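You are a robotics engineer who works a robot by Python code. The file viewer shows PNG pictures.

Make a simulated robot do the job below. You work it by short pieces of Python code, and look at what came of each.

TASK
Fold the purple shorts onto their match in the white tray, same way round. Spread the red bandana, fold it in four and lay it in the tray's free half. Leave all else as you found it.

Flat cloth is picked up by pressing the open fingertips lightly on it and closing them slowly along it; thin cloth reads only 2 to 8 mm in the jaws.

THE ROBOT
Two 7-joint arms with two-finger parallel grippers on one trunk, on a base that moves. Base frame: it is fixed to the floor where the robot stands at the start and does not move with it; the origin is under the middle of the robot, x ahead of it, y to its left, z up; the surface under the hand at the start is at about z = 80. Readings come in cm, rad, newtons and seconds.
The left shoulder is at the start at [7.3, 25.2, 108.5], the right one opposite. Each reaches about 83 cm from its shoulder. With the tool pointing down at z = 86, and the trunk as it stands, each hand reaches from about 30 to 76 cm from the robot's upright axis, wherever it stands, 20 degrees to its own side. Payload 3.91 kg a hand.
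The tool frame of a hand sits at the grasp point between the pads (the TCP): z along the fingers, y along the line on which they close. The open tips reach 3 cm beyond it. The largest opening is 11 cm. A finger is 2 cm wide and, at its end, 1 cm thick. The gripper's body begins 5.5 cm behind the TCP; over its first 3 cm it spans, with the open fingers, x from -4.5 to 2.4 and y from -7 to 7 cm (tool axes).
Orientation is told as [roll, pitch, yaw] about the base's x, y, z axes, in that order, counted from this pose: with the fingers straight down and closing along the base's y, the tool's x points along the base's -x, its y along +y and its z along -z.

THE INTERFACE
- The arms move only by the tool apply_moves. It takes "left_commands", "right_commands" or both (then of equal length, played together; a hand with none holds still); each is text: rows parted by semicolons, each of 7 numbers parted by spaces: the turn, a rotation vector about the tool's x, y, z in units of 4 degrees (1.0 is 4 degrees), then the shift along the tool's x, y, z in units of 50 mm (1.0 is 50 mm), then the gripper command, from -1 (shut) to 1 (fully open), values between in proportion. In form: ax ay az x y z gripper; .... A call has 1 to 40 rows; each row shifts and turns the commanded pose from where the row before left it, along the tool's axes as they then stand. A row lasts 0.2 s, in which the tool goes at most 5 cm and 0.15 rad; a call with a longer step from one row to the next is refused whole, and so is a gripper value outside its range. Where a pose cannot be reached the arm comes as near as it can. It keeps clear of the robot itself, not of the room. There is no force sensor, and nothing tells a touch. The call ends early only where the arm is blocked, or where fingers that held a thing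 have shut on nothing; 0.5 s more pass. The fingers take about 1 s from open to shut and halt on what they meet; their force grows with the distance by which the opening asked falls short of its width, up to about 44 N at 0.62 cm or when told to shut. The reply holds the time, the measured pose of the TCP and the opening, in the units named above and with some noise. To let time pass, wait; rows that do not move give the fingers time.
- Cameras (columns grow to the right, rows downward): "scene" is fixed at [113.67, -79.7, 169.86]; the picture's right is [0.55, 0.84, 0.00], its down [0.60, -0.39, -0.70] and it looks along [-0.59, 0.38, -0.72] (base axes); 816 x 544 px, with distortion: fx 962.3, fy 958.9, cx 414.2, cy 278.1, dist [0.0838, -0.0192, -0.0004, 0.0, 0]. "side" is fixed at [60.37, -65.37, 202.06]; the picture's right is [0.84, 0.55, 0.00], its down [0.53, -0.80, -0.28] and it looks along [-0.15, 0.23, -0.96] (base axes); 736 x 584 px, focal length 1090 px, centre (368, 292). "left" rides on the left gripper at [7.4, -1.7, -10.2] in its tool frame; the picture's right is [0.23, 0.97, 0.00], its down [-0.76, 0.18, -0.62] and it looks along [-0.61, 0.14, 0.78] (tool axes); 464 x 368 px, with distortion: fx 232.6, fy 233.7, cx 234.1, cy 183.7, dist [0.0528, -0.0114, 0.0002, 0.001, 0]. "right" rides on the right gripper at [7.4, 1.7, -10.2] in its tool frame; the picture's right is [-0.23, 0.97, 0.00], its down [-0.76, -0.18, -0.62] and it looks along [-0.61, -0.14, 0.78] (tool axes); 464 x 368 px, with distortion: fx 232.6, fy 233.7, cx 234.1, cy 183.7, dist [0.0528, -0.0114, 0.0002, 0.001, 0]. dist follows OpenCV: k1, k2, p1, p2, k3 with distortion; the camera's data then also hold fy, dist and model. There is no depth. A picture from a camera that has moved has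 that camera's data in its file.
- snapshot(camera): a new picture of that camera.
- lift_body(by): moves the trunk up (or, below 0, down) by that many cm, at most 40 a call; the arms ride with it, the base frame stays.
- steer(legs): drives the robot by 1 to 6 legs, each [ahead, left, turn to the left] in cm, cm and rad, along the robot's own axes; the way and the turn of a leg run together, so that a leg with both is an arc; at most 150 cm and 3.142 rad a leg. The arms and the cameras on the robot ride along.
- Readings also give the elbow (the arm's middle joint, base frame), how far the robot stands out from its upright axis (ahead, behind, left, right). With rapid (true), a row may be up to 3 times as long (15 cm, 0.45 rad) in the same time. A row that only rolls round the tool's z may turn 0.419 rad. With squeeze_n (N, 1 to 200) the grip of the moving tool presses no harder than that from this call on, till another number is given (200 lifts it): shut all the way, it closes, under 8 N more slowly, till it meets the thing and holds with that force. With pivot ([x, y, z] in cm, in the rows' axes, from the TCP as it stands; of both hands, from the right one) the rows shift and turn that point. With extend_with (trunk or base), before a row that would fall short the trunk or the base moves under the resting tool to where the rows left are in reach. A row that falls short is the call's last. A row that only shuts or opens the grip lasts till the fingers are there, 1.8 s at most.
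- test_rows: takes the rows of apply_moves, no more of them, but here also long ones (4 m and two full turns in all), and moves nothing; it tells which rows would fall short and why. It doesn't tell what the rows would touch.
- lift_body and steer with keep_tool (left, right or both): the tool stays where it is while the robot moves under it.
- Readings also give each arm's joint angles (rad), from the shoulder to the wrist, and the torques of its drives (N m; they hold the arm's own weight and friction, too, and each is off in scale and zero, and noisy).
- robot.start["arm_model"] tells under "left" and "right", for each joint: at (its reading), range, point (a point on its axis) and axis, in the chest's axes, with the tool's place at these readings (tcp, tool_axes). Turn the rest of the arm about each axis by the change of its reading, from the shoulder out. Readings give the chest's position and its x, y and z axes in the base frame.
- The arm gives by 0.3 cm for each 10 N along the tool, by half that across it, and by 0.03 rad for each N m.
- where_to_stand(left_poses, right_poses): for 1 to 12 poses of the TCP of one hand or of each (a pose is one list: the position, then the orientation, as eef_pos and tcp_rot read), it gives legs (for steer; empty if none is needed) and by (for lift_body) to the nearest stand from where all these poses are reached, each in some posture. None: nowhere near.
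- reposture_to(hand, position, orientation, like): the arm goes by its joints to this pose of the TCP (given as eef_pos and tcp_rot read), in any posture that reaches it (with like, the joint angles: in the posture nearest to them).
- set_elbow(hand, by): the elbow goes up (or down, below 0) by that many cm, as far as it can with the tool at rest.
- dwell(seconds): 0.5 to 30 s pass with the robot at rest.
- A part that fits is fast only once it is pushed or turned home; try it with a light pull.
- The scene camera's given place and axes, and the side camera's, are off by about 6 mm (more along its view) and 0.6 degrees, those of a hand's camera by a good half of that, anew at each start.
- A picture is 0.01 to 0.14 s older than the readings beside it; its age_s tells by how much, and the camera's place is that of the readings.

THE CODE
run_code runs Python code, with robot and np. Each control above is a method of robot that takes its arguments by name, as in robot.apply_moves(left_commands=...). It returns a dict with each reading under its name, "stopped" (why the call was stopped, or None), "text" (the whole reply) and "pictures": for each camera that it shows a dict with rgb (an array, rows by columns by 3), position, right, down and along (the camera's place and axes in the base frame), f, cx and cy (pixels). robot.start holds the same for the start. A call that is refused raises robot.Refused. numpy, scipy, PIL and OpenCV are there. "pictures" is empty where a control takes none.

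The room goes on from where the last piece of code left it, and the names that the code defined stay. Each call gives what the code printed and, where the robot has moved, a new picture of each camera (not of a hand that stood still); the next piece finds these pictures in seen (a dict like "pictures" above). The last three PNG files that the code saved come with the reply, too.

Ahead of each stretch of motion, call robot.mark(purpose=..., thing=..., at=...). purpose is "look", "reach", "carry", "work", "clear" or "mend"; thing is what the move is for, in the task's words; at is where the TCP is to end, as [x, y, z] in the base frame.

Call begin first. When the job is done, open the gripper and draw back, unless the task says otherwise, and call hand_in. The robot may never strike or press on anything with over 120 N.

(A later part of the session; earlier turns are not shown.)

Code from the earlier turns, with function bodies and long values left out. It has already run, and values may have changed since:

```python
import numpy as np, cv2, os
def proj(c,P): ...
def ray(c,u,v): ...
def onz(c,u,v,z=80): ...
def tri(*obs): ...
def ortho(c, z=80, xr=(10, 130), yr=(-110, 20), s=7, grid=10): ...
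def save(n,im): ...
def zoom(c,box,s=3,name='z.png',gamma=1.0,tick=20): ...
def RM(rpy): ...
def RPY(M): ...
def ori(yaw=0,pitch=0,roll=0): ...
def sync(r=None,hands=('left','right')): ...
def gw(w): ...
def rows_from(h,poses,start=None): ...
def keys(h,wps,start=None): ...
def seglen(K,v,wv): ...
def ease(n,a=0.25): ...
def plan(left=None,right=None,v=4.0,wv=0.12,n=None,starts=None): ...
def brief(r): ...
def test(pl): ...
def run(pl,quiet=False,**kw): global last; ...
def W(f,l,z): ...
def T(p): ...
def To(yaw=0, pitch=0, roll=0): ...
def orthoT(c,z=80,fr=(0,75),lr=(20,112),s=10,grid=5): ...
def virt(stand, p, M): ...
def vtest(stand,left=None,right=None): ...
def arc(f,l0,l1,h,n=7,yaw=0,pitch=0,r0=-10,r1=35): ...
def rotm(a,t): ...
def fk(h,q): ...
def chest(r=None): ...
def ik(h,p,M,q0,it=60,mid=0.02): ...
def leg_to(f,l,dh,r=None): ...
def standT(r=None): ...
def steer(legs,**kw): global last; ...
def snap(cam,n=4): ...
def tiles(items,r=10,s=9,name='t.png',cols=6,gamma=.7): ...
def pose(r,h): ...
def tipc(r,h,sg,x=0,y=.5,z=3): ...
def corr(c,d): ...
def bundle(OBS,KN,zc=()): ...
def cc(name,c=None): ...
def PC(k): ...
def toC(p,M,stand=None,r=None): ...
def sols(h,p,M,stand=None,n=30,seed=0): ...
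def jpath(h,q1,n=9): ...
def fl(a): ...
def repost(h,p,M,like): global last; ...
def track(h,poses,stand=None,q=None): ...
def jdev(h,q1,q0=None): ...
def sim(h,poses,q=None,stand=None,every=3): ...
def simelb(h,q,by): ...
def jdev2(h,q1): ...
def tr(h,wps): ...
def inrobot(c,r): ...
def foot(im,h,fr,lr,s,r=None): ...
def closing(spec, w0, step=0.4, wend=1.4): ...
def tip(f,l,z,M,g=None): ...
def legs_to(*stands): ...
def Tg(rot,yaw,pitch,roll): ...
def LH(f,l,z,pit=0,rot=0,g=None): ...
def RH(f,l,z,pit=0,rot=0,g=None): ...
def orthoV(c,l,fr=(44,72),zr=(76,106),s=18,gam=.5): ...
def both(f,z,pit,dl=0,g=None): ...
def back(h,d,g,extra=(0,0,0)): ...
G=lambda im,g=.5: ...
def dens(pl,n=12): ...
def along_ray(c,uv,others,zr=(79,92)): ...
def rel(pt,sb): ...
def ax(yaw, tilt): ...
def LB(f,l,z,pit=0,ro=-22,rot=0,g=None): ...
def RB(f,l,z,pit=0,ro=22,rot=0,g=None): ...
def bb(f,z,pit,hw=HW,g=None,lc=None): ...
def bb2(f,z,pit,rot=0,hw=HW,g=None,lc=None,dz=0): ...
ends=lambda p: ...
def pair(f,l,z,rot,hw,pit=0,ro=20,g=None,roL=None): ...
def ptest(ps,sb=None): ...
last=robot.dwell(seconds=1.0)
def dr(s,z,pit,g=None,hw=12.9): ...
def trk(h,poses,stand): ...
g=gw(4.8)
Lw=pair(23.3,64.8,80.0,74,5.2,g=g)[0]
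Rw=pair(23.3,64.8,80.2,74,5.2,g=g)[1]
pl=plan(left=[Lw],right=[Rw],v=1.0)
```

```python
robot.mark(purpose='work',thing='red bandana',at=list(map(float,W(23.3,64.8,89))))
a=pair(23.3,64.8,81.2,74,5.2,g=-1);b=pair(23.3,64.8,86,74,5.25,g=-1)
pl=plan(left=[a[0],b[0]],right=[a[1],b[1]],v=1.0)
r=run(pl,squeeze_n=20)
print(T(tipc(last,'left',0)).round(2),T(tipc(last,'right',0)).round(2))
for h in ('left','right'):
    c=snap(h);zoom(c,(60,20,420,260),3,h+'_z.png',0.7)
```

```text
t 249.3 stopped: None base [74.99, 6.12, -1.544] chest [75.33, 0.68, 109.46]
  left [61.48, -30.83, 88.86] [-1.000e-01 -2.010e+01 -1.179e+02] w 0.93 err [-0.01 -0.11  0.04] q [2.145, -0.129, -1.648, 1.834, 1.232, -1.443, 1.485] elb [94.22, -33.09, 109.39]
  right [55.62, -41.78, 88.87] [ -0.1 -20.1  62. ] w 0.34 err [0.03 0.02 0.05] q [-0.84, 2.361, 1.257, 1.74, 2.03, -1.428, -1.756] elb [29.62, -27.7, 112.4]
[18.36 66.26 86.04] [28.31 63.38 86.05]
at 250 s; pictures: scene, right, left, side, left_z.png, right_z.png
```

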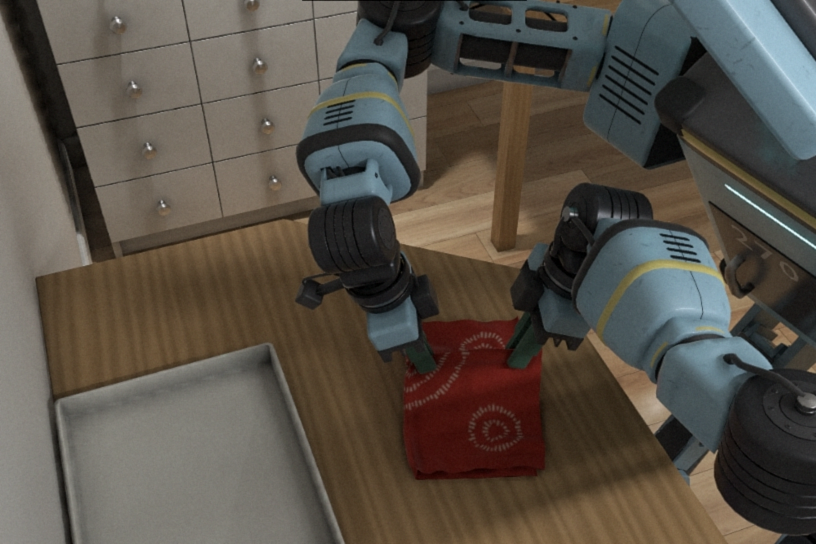

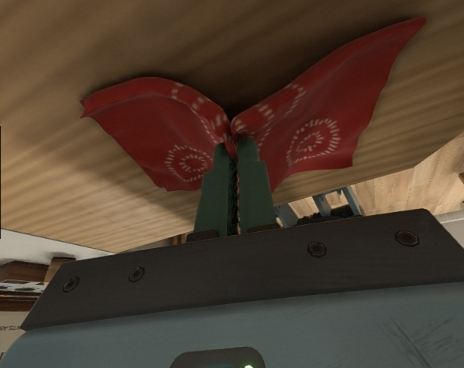

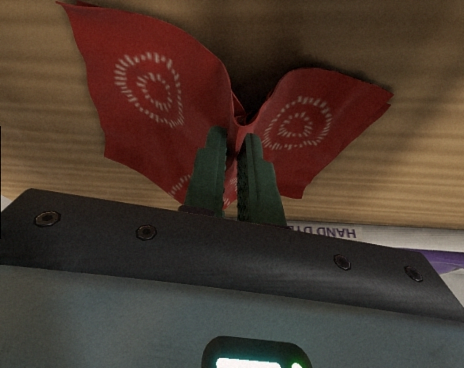

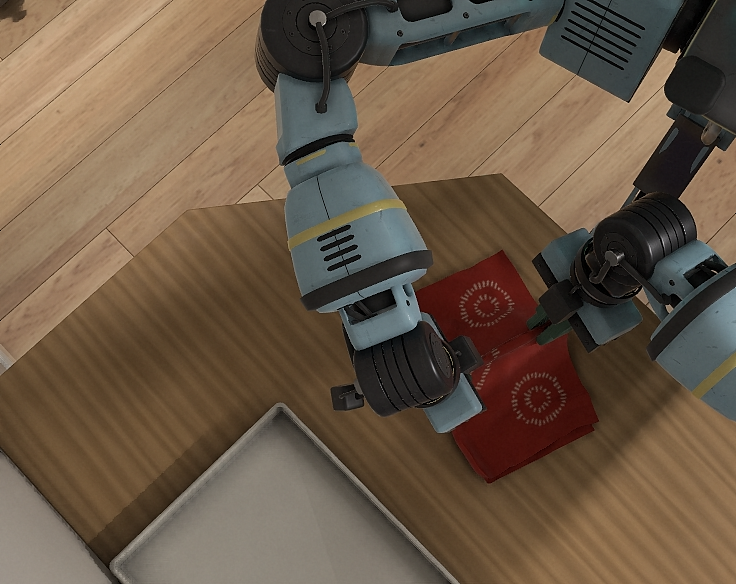

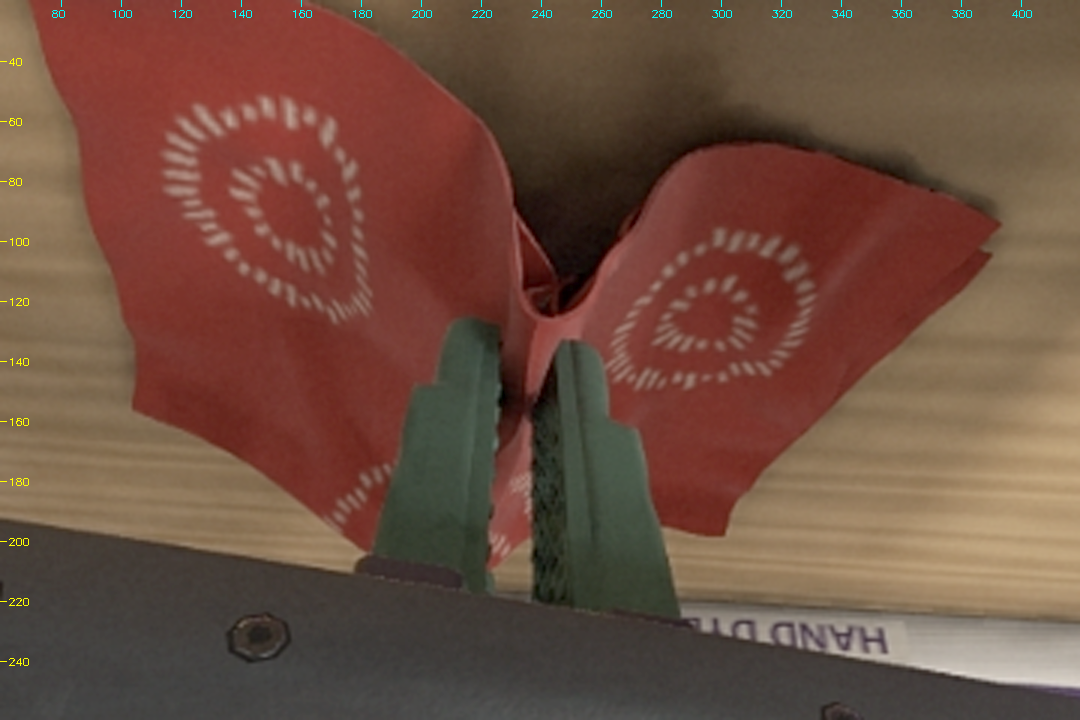

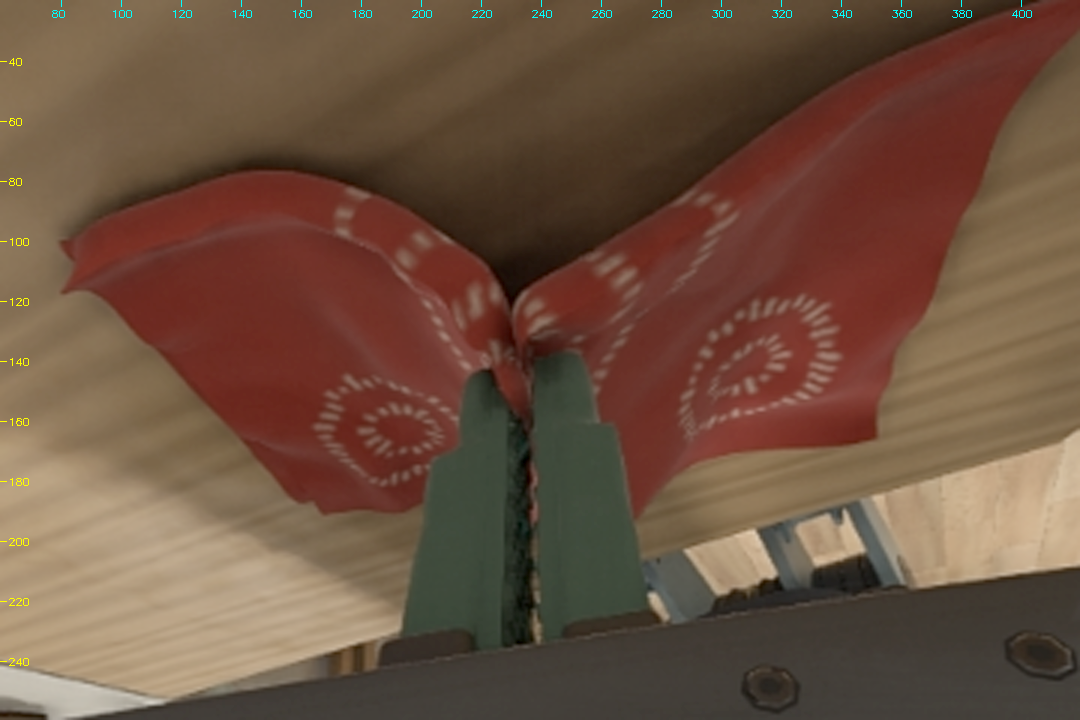

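```python
ps=[pair(23.5,64.8,94,74,5.25),pair(25,64.8,98,55,5.25),pair(32,64.8,99.5,20,5.25),pair(40,64.8,99.5,0,5.25,pit=-15)]
print(ptest(ps),trk('right',[p[1][:2] for p in ps],None),trk('left',[p[0][:2] for p in ps],None))
dr=[pair(50,64.8,99.5,0,5.25,pit=-20),pair(65,64.8,98,0,5.25,pit=-35),pair(65.5,64.8,94.5,0,5.25,pit=-40),pair(60,64.8,91,0,5.25,pit=-45),pair(50.5,64.8,82,0,5.25,pit=-45),pair(47,64.8,87,0,5.25,pit=-40)]
for sb in [(-14.5,73.5,7),(-14.5,73.5,4),(-14.5,73.5,10),(-16,73,7),(-16,73,4),(-18,72.5,7),(-13,74,5)]:
    print(sb,trk('right',[p[1][:2] for p in ps+dr][3:],sb),trk('left',[p[0][:2] for p in ps+dr][3:],sb),ptest(dr,sb)[:200])
```

```text
every row is in reach (np.float64(0.0), np.float64(2.39), np.float64(2.17)) (np.float64(0.0), np.float64(-0.01), np.float64(-0.16))
(-14.5, 73.5, 7) (np.float64(2.72), np.float64(2.53), np.float64(2.2)) (np.float64(5.73), np.float64(0.14), np.float64(-0.24)) left hand would fall short: row 2, 3 (row 2: the arm would meet the robot's body; short by 6.9 cm and 0.122 rad; another posture of the arm reaches the last pose; with extend_with the robot looks for 
(-14.5, 73.5, 4) (np.float64(10.7), np.float64(2.53), np.float64(2.28)) (np.float64(111.91), np.float64(0.2), np.float64(-0.36)) left hand would fall short: row 2, 3 (row 2: the arm would meet the robot's body; short by 3.9 cm and 0.07 rad; another posture of the arm reaches the last pose; with extend_with the robot looks for a
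(-14.5, 73.5, 10) (np.float64(0.0), np.float64(2.47), np.float64(2.13)) (np.float64(11.68), np.float64(0.07), np.float64(-0.25)) left hand would fall short: row 2, 3, 4 (row 2: the arm would meet the robot's body; short by 10.6 cm and 0.192 rad; another posture of the arm reaches the last pose; with extend_with the robot looks 
(-16, 73, 7) (np.float64(7.47), np.float64(2.53), np.float64(2.24)) (np.float64(7.98), np.float64(0.14), np.float64(-0.23)) left hand would fall short: row 2, 3, 4 (row 2: the arm would meet the robot's body; short by 8.9 cm and 0.157 rad; another posture of the arm reaches the last pose; with extend_with the robot looks f
(-16, 73, 4) (np.float64(15.41), np.float64(2.53), np.float64(2.31)) (np.float64(4.39), np.float64(0.21), np.float64(-0.2)) left hand would fall short: row 2, 3 (row 2: the arm is stretched; short by 5.7 cm and 0.105 rad; another posture of the arm reaches the last pose; with extend_with the robot looks for a place from wh
(-18, 72.5, 7) (np.float64(14.04), np.float64(2.53), np.float64(2.28)) (np.float64(109.71), np.float64(0.1), np.float64(-0.36)) left hand would fall short: row 2, 3, 4 (row 2: the arm would meet the robot's body; short by 11.5 cm and 0.209 rad; another posture of the arm reaches the last pose; with extend_with the robot looks 
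(-13, 74, 5) (np.float64(3.56), np.float64(2.53), np.float64(2.22)) (np.float64(4.94), np.float64(0.19), np.float64(-0.36)) left hand would fall short: row 2, 3 (row 2: the arm would meet the robot's body; short by 3.0 cm and 0.052 rad; another posture of the arm reaches the last pose; with extend_with the robot looks for
at 250 s; pictures: scene, side
```

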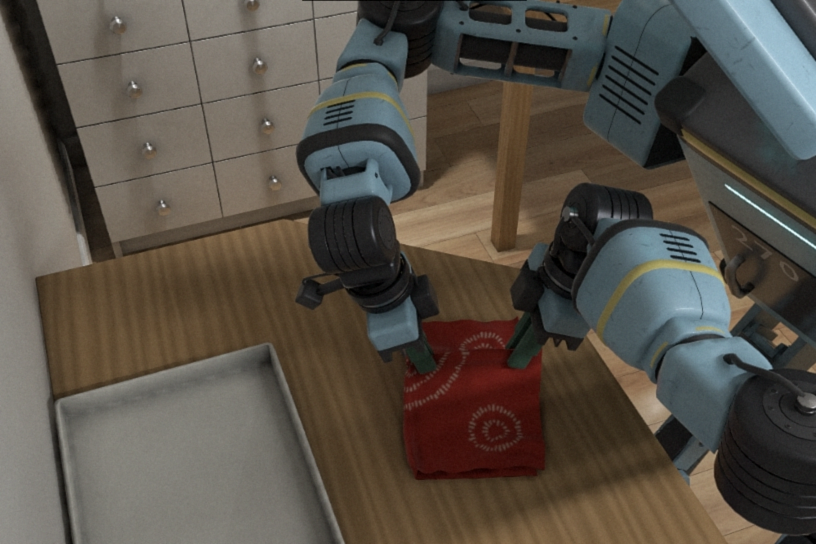

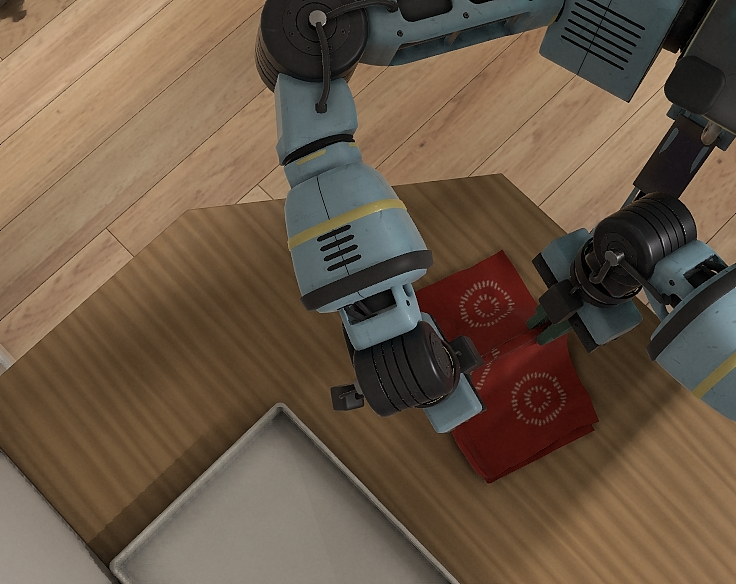

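```python
def drp(f0,lc,pit,roL,roR=20,rot=0,fe=49.8):
    P=lambda f,z,p: pair(f,lc,z,rot,5.25,pit=p,ro=roR,roL=roL)
    return [P(40,99.5,-15),P(52,99.5,pit*.7),P(f0-1,98,pit),P(f0,95.5,pit),P(f0-4,92,pit),P(fe,82,-42)]
res=[]
for sb in [(-14.5,73.5,7),(-14.5,73.5,9),(-14,72.5,10),(-13,73,10),(-13,72,12)]:
  for f0,lc,pit,roL in [(62,66,-50,20),(63,66,-55,20),(63,66,-55,28),(64,66,-60,28),(64,66,-60,20)]:
    d=drp(f0,lc,pit,roL)
    a=trk('right',[p[1][:2] for p in ps+d][3:],sb);b=trk('left',[p[0][:2] for p in ps+d][3:],sb)
    print(sb,(f0,lc,pit,roL),[float(x) for x in a[:2]],float(b[0]),ptest(d,sb)[:130])
```

```text
(-14.5, 73.5, 7) (62, 66, -50, 20) [0.0, 2.44] 0.0 every row is in reach
(-14.5, 73.5, 7) (63, 66, -55, 20) [0.0, 2.44] 0.0 every row is in reach
(-14.5, 73.5, 7) (63, 66, -55, 28) [0.0, 2.44] 0.0 every row is in reach
(-14.5, 73.5, 7) (64, 66, -60, 28) [0.0, 2.44] 0.0 every row is in reach
(-14.5, 73.5, 7) (64, 66, -60, 20) [0.0, 2.44] 0.0 every row is in reach
(-14.5, 73.5, 9) (62, 66, -50, 20) [0.0, 2.38] 0.0 every row is in reach
(-14.5, 73.5, 9) (63, 66, -55, 20) [0.0, 2.39] 0.0 every row is in reach
(-14.5, 73.5, 9) (63, 66, -55, 28) [0.0, 2.39] 0.0 every row is in reach
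(-14.5, 73.5, 9) (64, 66, -60, 28) [0.0, 2.39] 0.0 every row is in reach
(-14.5, 73.5, 9) (64, 66, -60, 20) [0.0, 2.39] 0.0 every row is in reach
(-14, 72.5, 10) (62, 66, -50, 20) [0.0, 2.37] 0.0 every row is in reach
(-14, 72.5, 10) (63, 66, -55, 20) [0.0, 2.37] 0.0 every row is in reach
(-14, 72.5, 10) (63, 66, -55, 28) [0.0, 2.37] 0.0 every row is in reach
(-14, 72.5, 10) (64, 66, -60, 28) [0.0, 2.38] 0.0 every row is in reach
(-14, 72.5, 10) (64, 66, -60, 20) [0.0, 2.38] 0.0 every row is in reach
(-13, 73, 10) (62, 66, -50, 20) [0.0, 2.34] 0.0 every row is in reach
(-13, 73, 10) (63, 66, -55, 20) [0.0, 2.35] 0.0 every row is in reach
(-13, 73, 10) (63, 66, -55, 28) [0.0, 2.35] 0.0 every row is in reach
(-13, 73, 10) (64, 66, -60, 28) [0.0, 2.35] 0.0 every row is in reach
(-13, 73, 10) (64, 66, -60, 20) [0.0, 2.35] 0.0 every row is in reach
(-13, 72, 12) (62, 66, -50, 20) [0.0, 2.31] 0.0 every row is in reach
(-13, 72, 12) (63, 66, -55, 20) [0.0, 2.32] 0.0 every row is in reach
(-13, 72, 12) (63, 66, -55, 28) [0.0, 2.32] 0.0 every row is in reach
(-13, 72, 12) (64, 66, -60, 28) [0.0, 2.32] 0.0 every row is in reach
(-13, 72, 12) (64, 66, -60, 20) [0.0, 2.32] 0.0 every row is in reach
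at 250 s; pictures: scene, side
```

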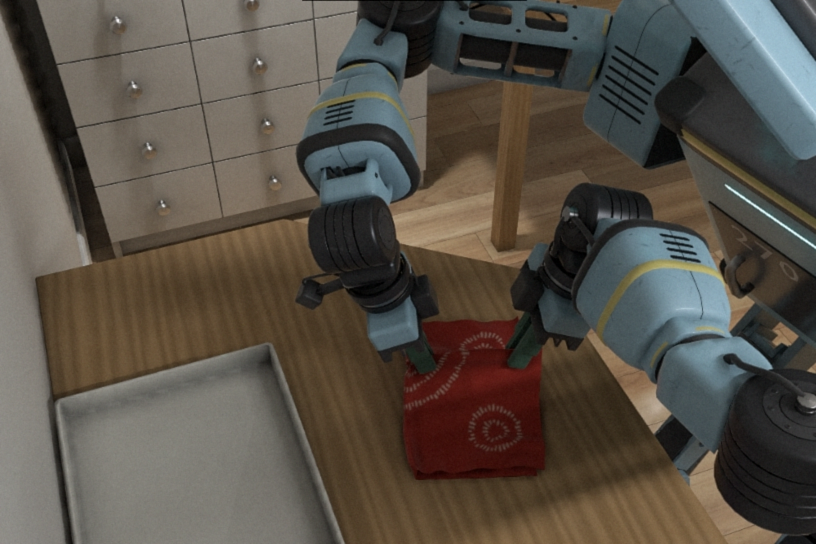

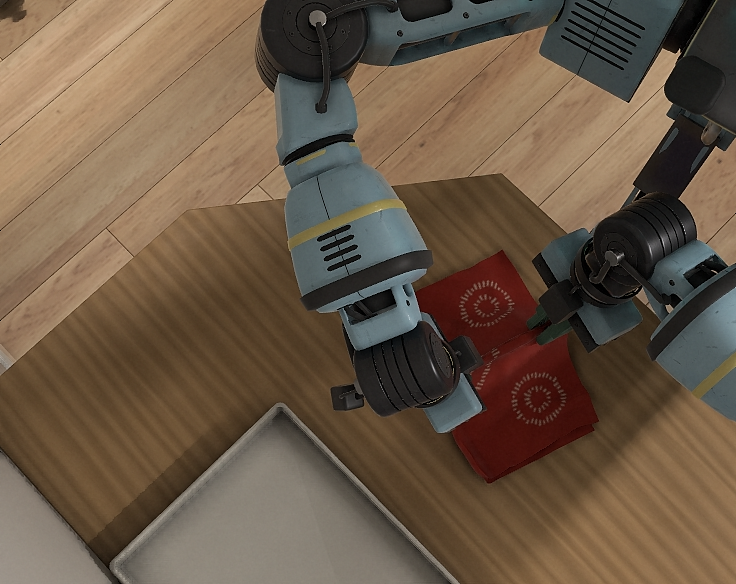

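```python
robot.mark(purpose='carry',thing='red bandana',at=list(map(float,W(35,70,102.5))))
ws=[pair(23.3,64.8,94,74,5.25,g=-1),pair(24,65.3,98,64,5.25,g=-1),pair(29,67.5,99.5,33,5.25,g=-1),pair(35,70,99.8,5.5,5.25,pit=-10,g=-1)]
pl=plan(left=[w[0] for w in ws],right=[w[1] for w in ws],v=1.8,wv=0.08)
t=test(pl);print(len(pl['left']))
d=[np.linalg.norm((a[0]+3*a[1][:,2])-(b[0]+3*b[1][:,2])) for a,b in zip(pl['left'],pl['right'])];print(np.round([min(d),max(d)],2))
print(trk('right',[x[:2] for x in pl['right'][::3]],None))
if 'every row' in t['text']:
    r=run(pl)
    print(T(tipc(last,'left',0)).round(2),T(tipc(last,'right',0)).round(2))
```

```text
every row is in reach
26
[10.4  10.51]
(np.float64(0.0), np.float64(2.4), np.float64(2.25))
t 255.2 stopped: None base [74.99, 6.12, -1.544] chest [75.33, 0.68, 109.48]
  left [67.44, -48.99, 102.58] [ 10.7 -19.8 170. ] w 0.36 err [-0.04  0.02  0.  ] q [2.19, 0.072, -1.319, 1.304, 1.59, -1.45, -0.496] elb [101.0, -33.6, 111.9]
  right [55.06, -47.61, 102.66] [-10.6 -19.5  -2.9] w 0.34 err [ 0.05 -0.02  0.08] q [-0.494, 2.244, 1.223, 1.836, 1.95, -1.185, -0.59] elb [26.51, -22.69, 119.3]
[34.49 75.17 99.81] [35.51 64.81 99.88]
at 255 s; pictures: scene, right, left, side
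```

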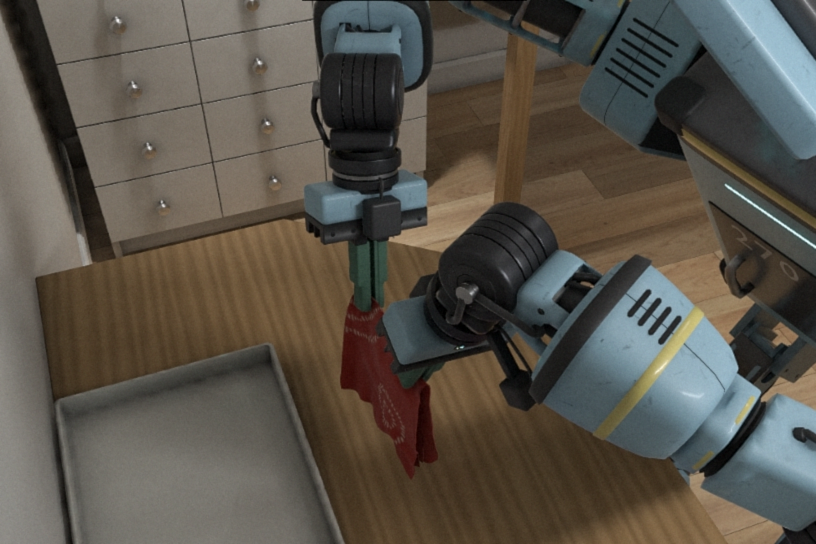

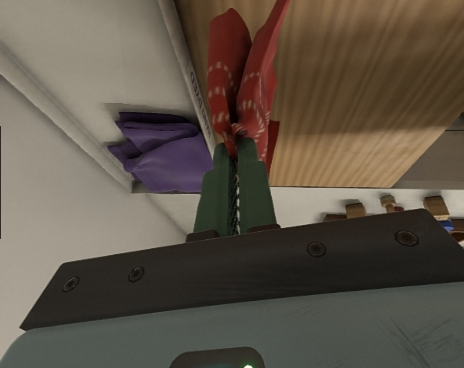

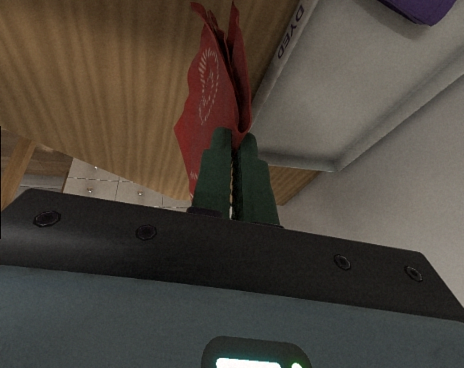

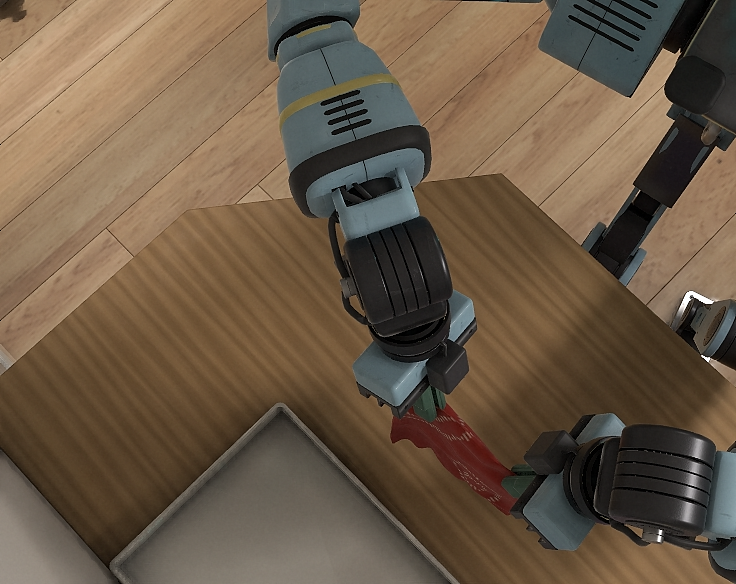

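```python
Lc=snap('left',6);zoom(Lc,(150,0,310,170),6,'l.png',0.6)
Rc=snap('right',6);zoom(Rc,(160,0,320,190),5,'r.png',0.7)
C=snap('scene',6);zoom(C,(310,270,480,500),5,'c.png',0.6)
```

```text
at 256 s; pictures: l.png, r.png, c.png
```

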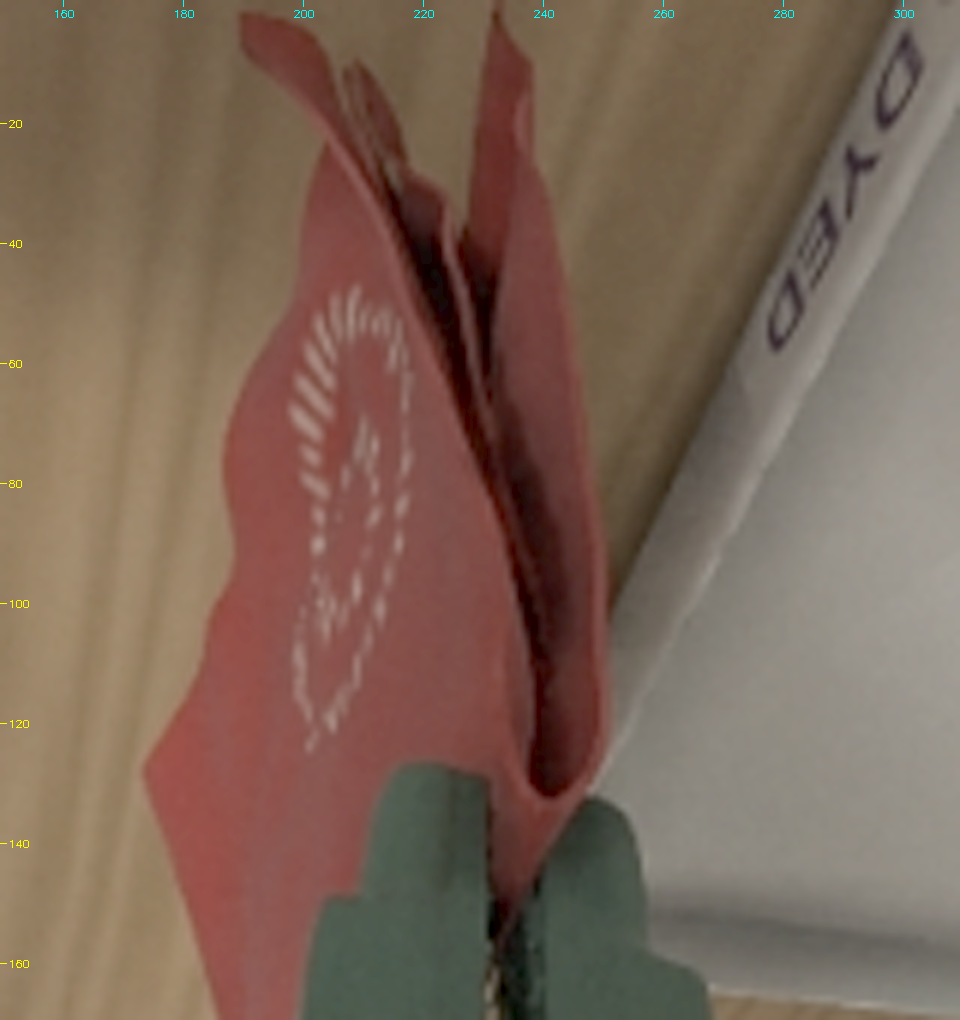

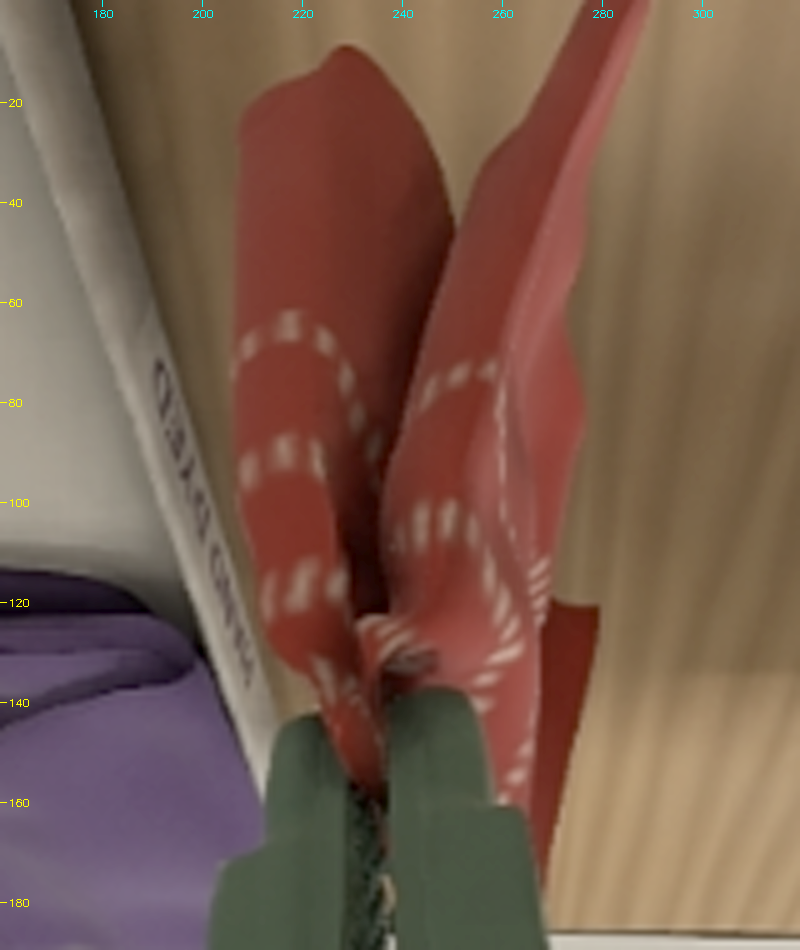

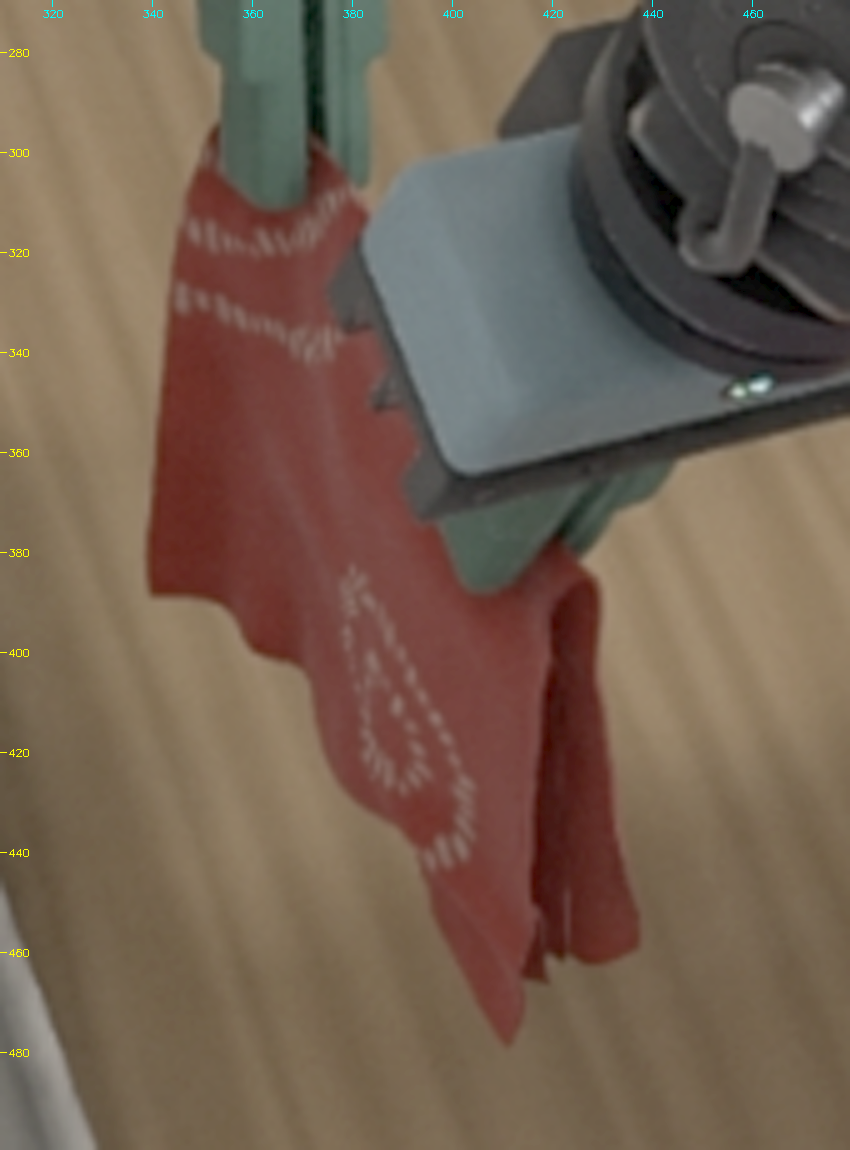

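```python
cl=cc('left',Lc);cs=cc('scene',C);cr=cc('right',Rc)
def tr(*a):
    o=tri(*a)
    try: print(T(o[0]).round(1),np.round(o[1],2))
    except Exception: print(T(o).round(1))
tr((cl,232,2),(cs,411,479))
tr((cl,190,2),(cs,437,458))
tr((cl,190,8),(cs,430,462))
tr((cl,208,10),(cs,418.5,466))
tr((cl,208,10),(cs,422,461))
tr((cl,223,32),(cs,422,461))
tr((cl,223,32),(cs,418.5,466))
tr((cr,208,23),(cs,340,388))
S=snap('side',6);zoom(S,(380,390,540,530),6,'s.png',0.6)
zoom(C,(395,420,450,490),14,'c.png',0.5)
zoom(Lc,(180,0,260,90),12,'l.png',0.5)
```

```text
[35.3 76.7 85.2] [0.13 0.13]
[31.9 75.7 85.6] [0.05 0.05]
[32.1 74.2 83. ] [0.03 0.03]
[33.7 74.9 83.9] [0.02 0.02]
[33.5 75.5 85.6] [0.09 0.09]
[34.3 76.4 88.5] [0.71 0.71]
[34.6 75.9 87.2] [0.82 0.82]
[39.  63.6 86.4] [0.21 0.21]
at 256 s; pictures: s.png, c.png, l.png
```

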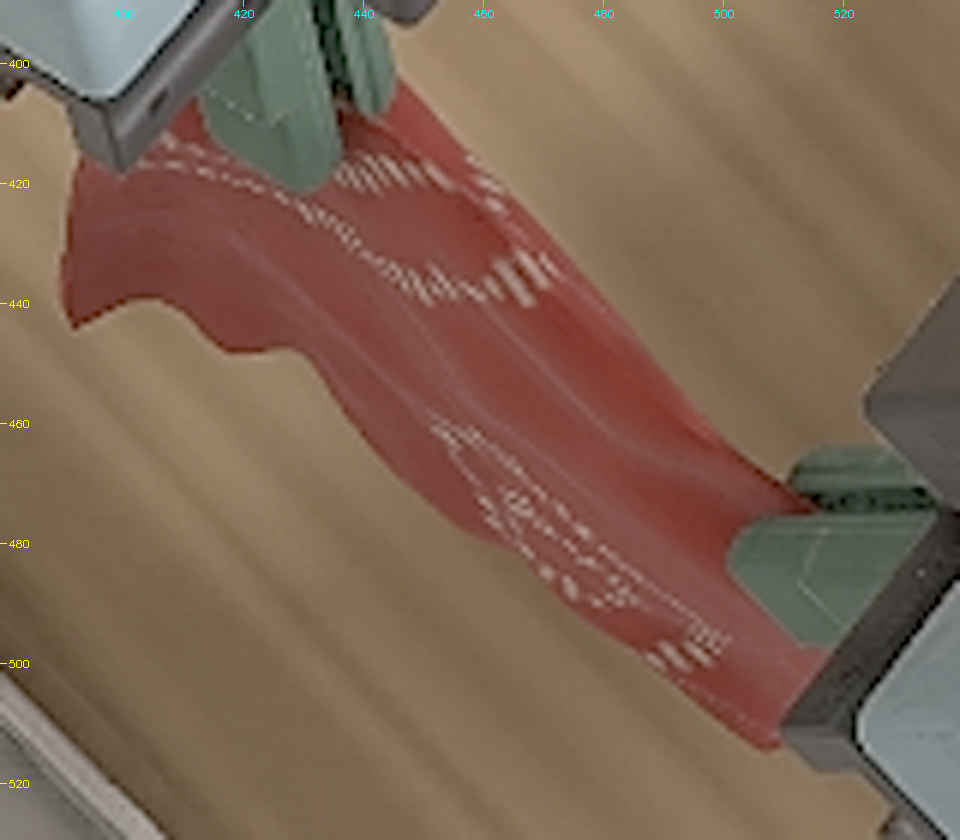

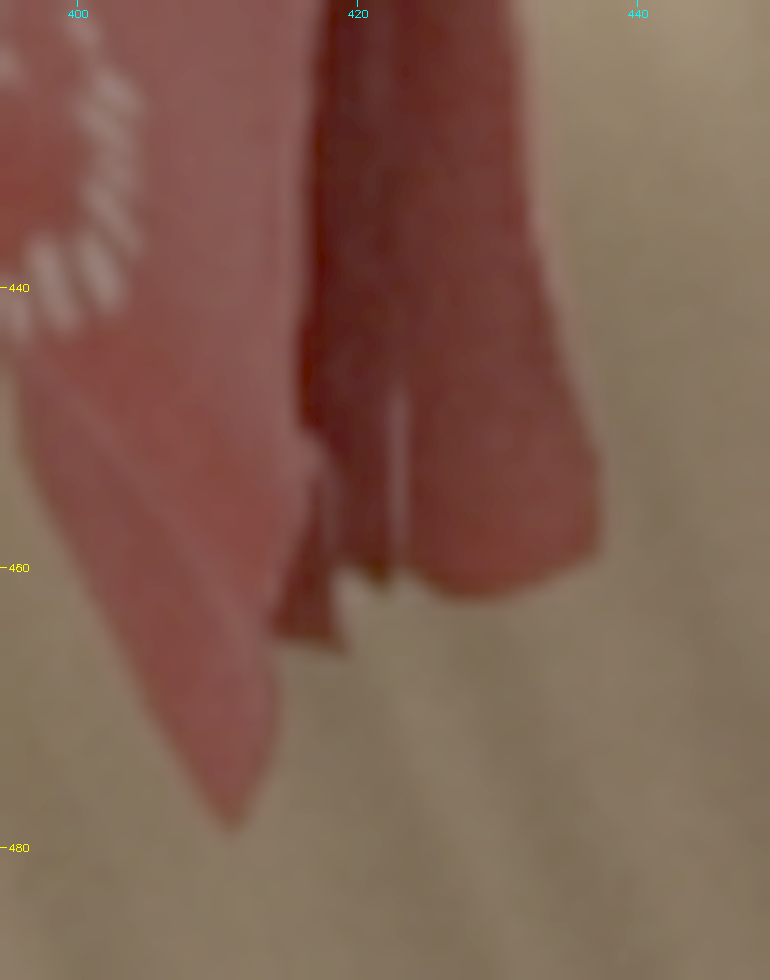

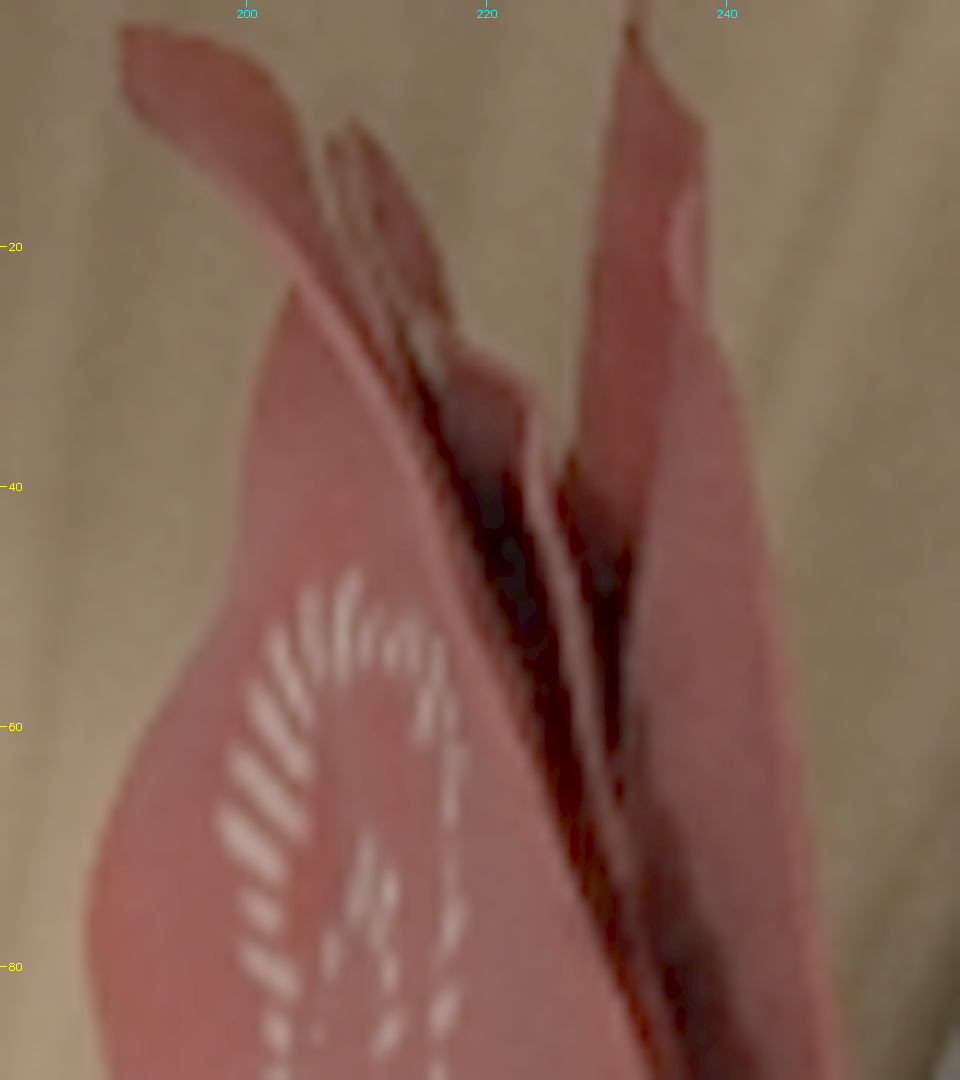

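```python
robot.mark(purpose='carry',thing='red bandana',at=list(map(float,W(60,65.8,99))))
r=steer([leg_to(-14.6,73.5,8)])
print(standT(),T(tipc(last,'left',0)).round(1),T(tipc(last,'right',0)).round(1))
P=lambda f,z,p,l=65.8,g=-1,hw=5.25: pair(f,l,z,0,hw,pit=p,g=g)
ws=[P(46,101,-22),P(55,100.5,-43),P(62,97.5,-55)]
pl=plan(left=[w[0] for w in ws],right=[w[1] for w in ws],v=1.6,wv=0.08)
t=test(pl);print(len(pl['left']))
d=[np.linalg.norm((a[0]+3*a[1][:,2])-(b[0]+3*b[1][:,2])) for a,b in zip(pl['left'],pl['right'])];print(np.round([min(d),max(d)],2))
e=trk('right',[x[:2] for x in pl['right'][::2]],None);print(e,trk('left',[x[:2] for x in pl['left'][::2]],None))
if 'every row' in t['text'] and not r['stopped'] and e[0]<0.5:
    r=run(pl)
    print(T(tipc(last,'left',0)).round(2),T(tipc(last,'right',0)).round(2))
```

```text
t 257.0 stopped: None base [75.11, -0.54, -1.625] chest [74.86, -6.3, 109.47]
  left [62.56, -55.14, 102.55] [ 10.7 -19.8 164.9] w 0.36 err [0. 0. 0.] q [2.19, 0.072, -1.319, 1.302, 1.59, -1.45, -0.497] elb [97.41, -42.59, 111.91]
  right [50.36, -52.54, 102.6] [-10.5 -19.5  -8. ] w 0.34 err [0. 0. 0.] q [-0.494, 2.244, 1.223, 1.836, 1.95, -1.185, -0.59] elb [24.19, -25.1, 119.3]
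(array([-15.09,  73.58]), np.float64(8.89)) [array([ 40.93,  72.66, 102.55]), array([ 40.92,  60.18, 102.6 ])]
(array([-15.09,  73.58]), np.float64(8.89)) [41.4 71.6 99.8] [41.4 61.2 99.8]
every row is in reach
16
[10.44 10.51]
(np.float64(0.0), np.float64(2.37), np.float64(2.25)) (np.float64(0.0), np.float64(0.07), np.float64(-0.09))
t 261.5 stopped: None base [75.12, -0.57, -1.625] chest [74.89, -6.26, 109.49]
  left [58.11, -73.37, 99.15] [ 56.7 -11.1 151.1] w 0.36 err [0.02 0.   0.03] q [2.079, -0.08, -1.473, 0.89, 0.974, -0.735, -0.721] elb [92.19, -42.0, 107.82]
  right [45.88, -70.78, 99.19] [-56.6 -11.4   4.6] w 0.34 err [ 0.07 -0.02  0.07] q [-0.728, 2.346, 1.15, 1.585, 1.012, -0.557, -0.387] elb [26.3, -29.52, 114.9]
[61.99 71.06 97.53] [62.   60.62 97.57]
at 262 s; pictures: scene, right, left, side
```

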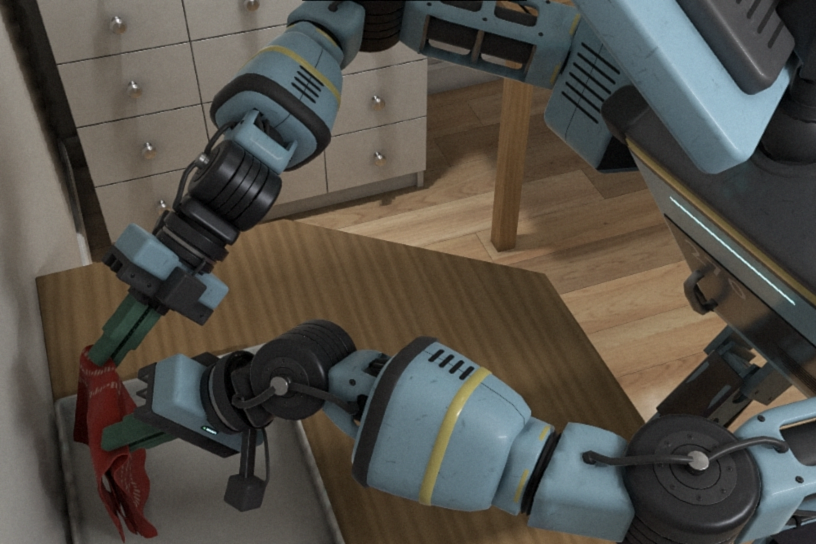

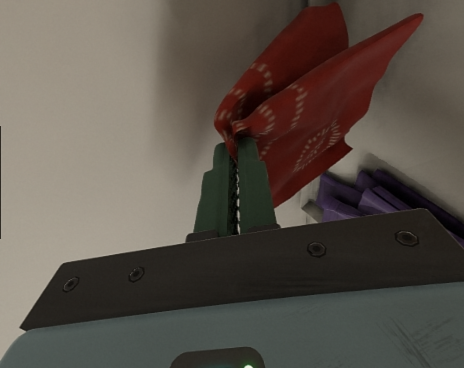

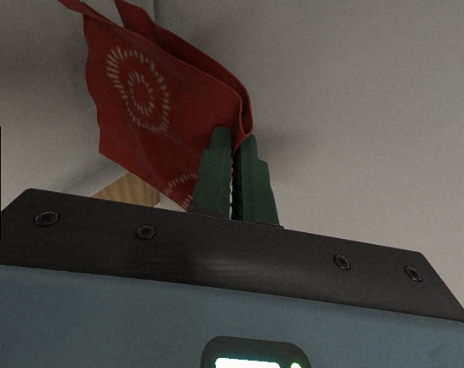

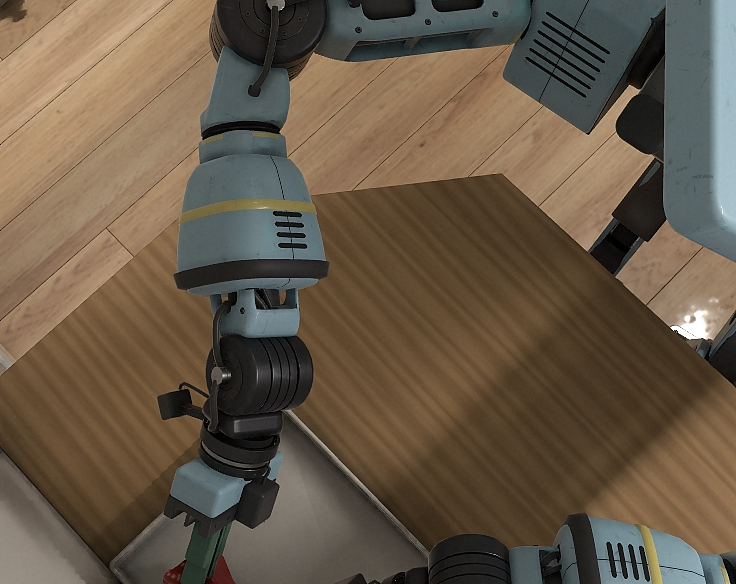

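```python
Lc=snap('left',6);zoom(Lc,(30,0,290,230),4,'l.png',0.6)
Rc=snap('right',6);zoom(Rc,(200,0,440,220),4,'r.png',0.7)
C=snap('scene',6);zoom(C,(50,335,200,544),5,'c.png',0.6)
```

```text
at 262 s; pictures: l.png, r.png, c.png
```

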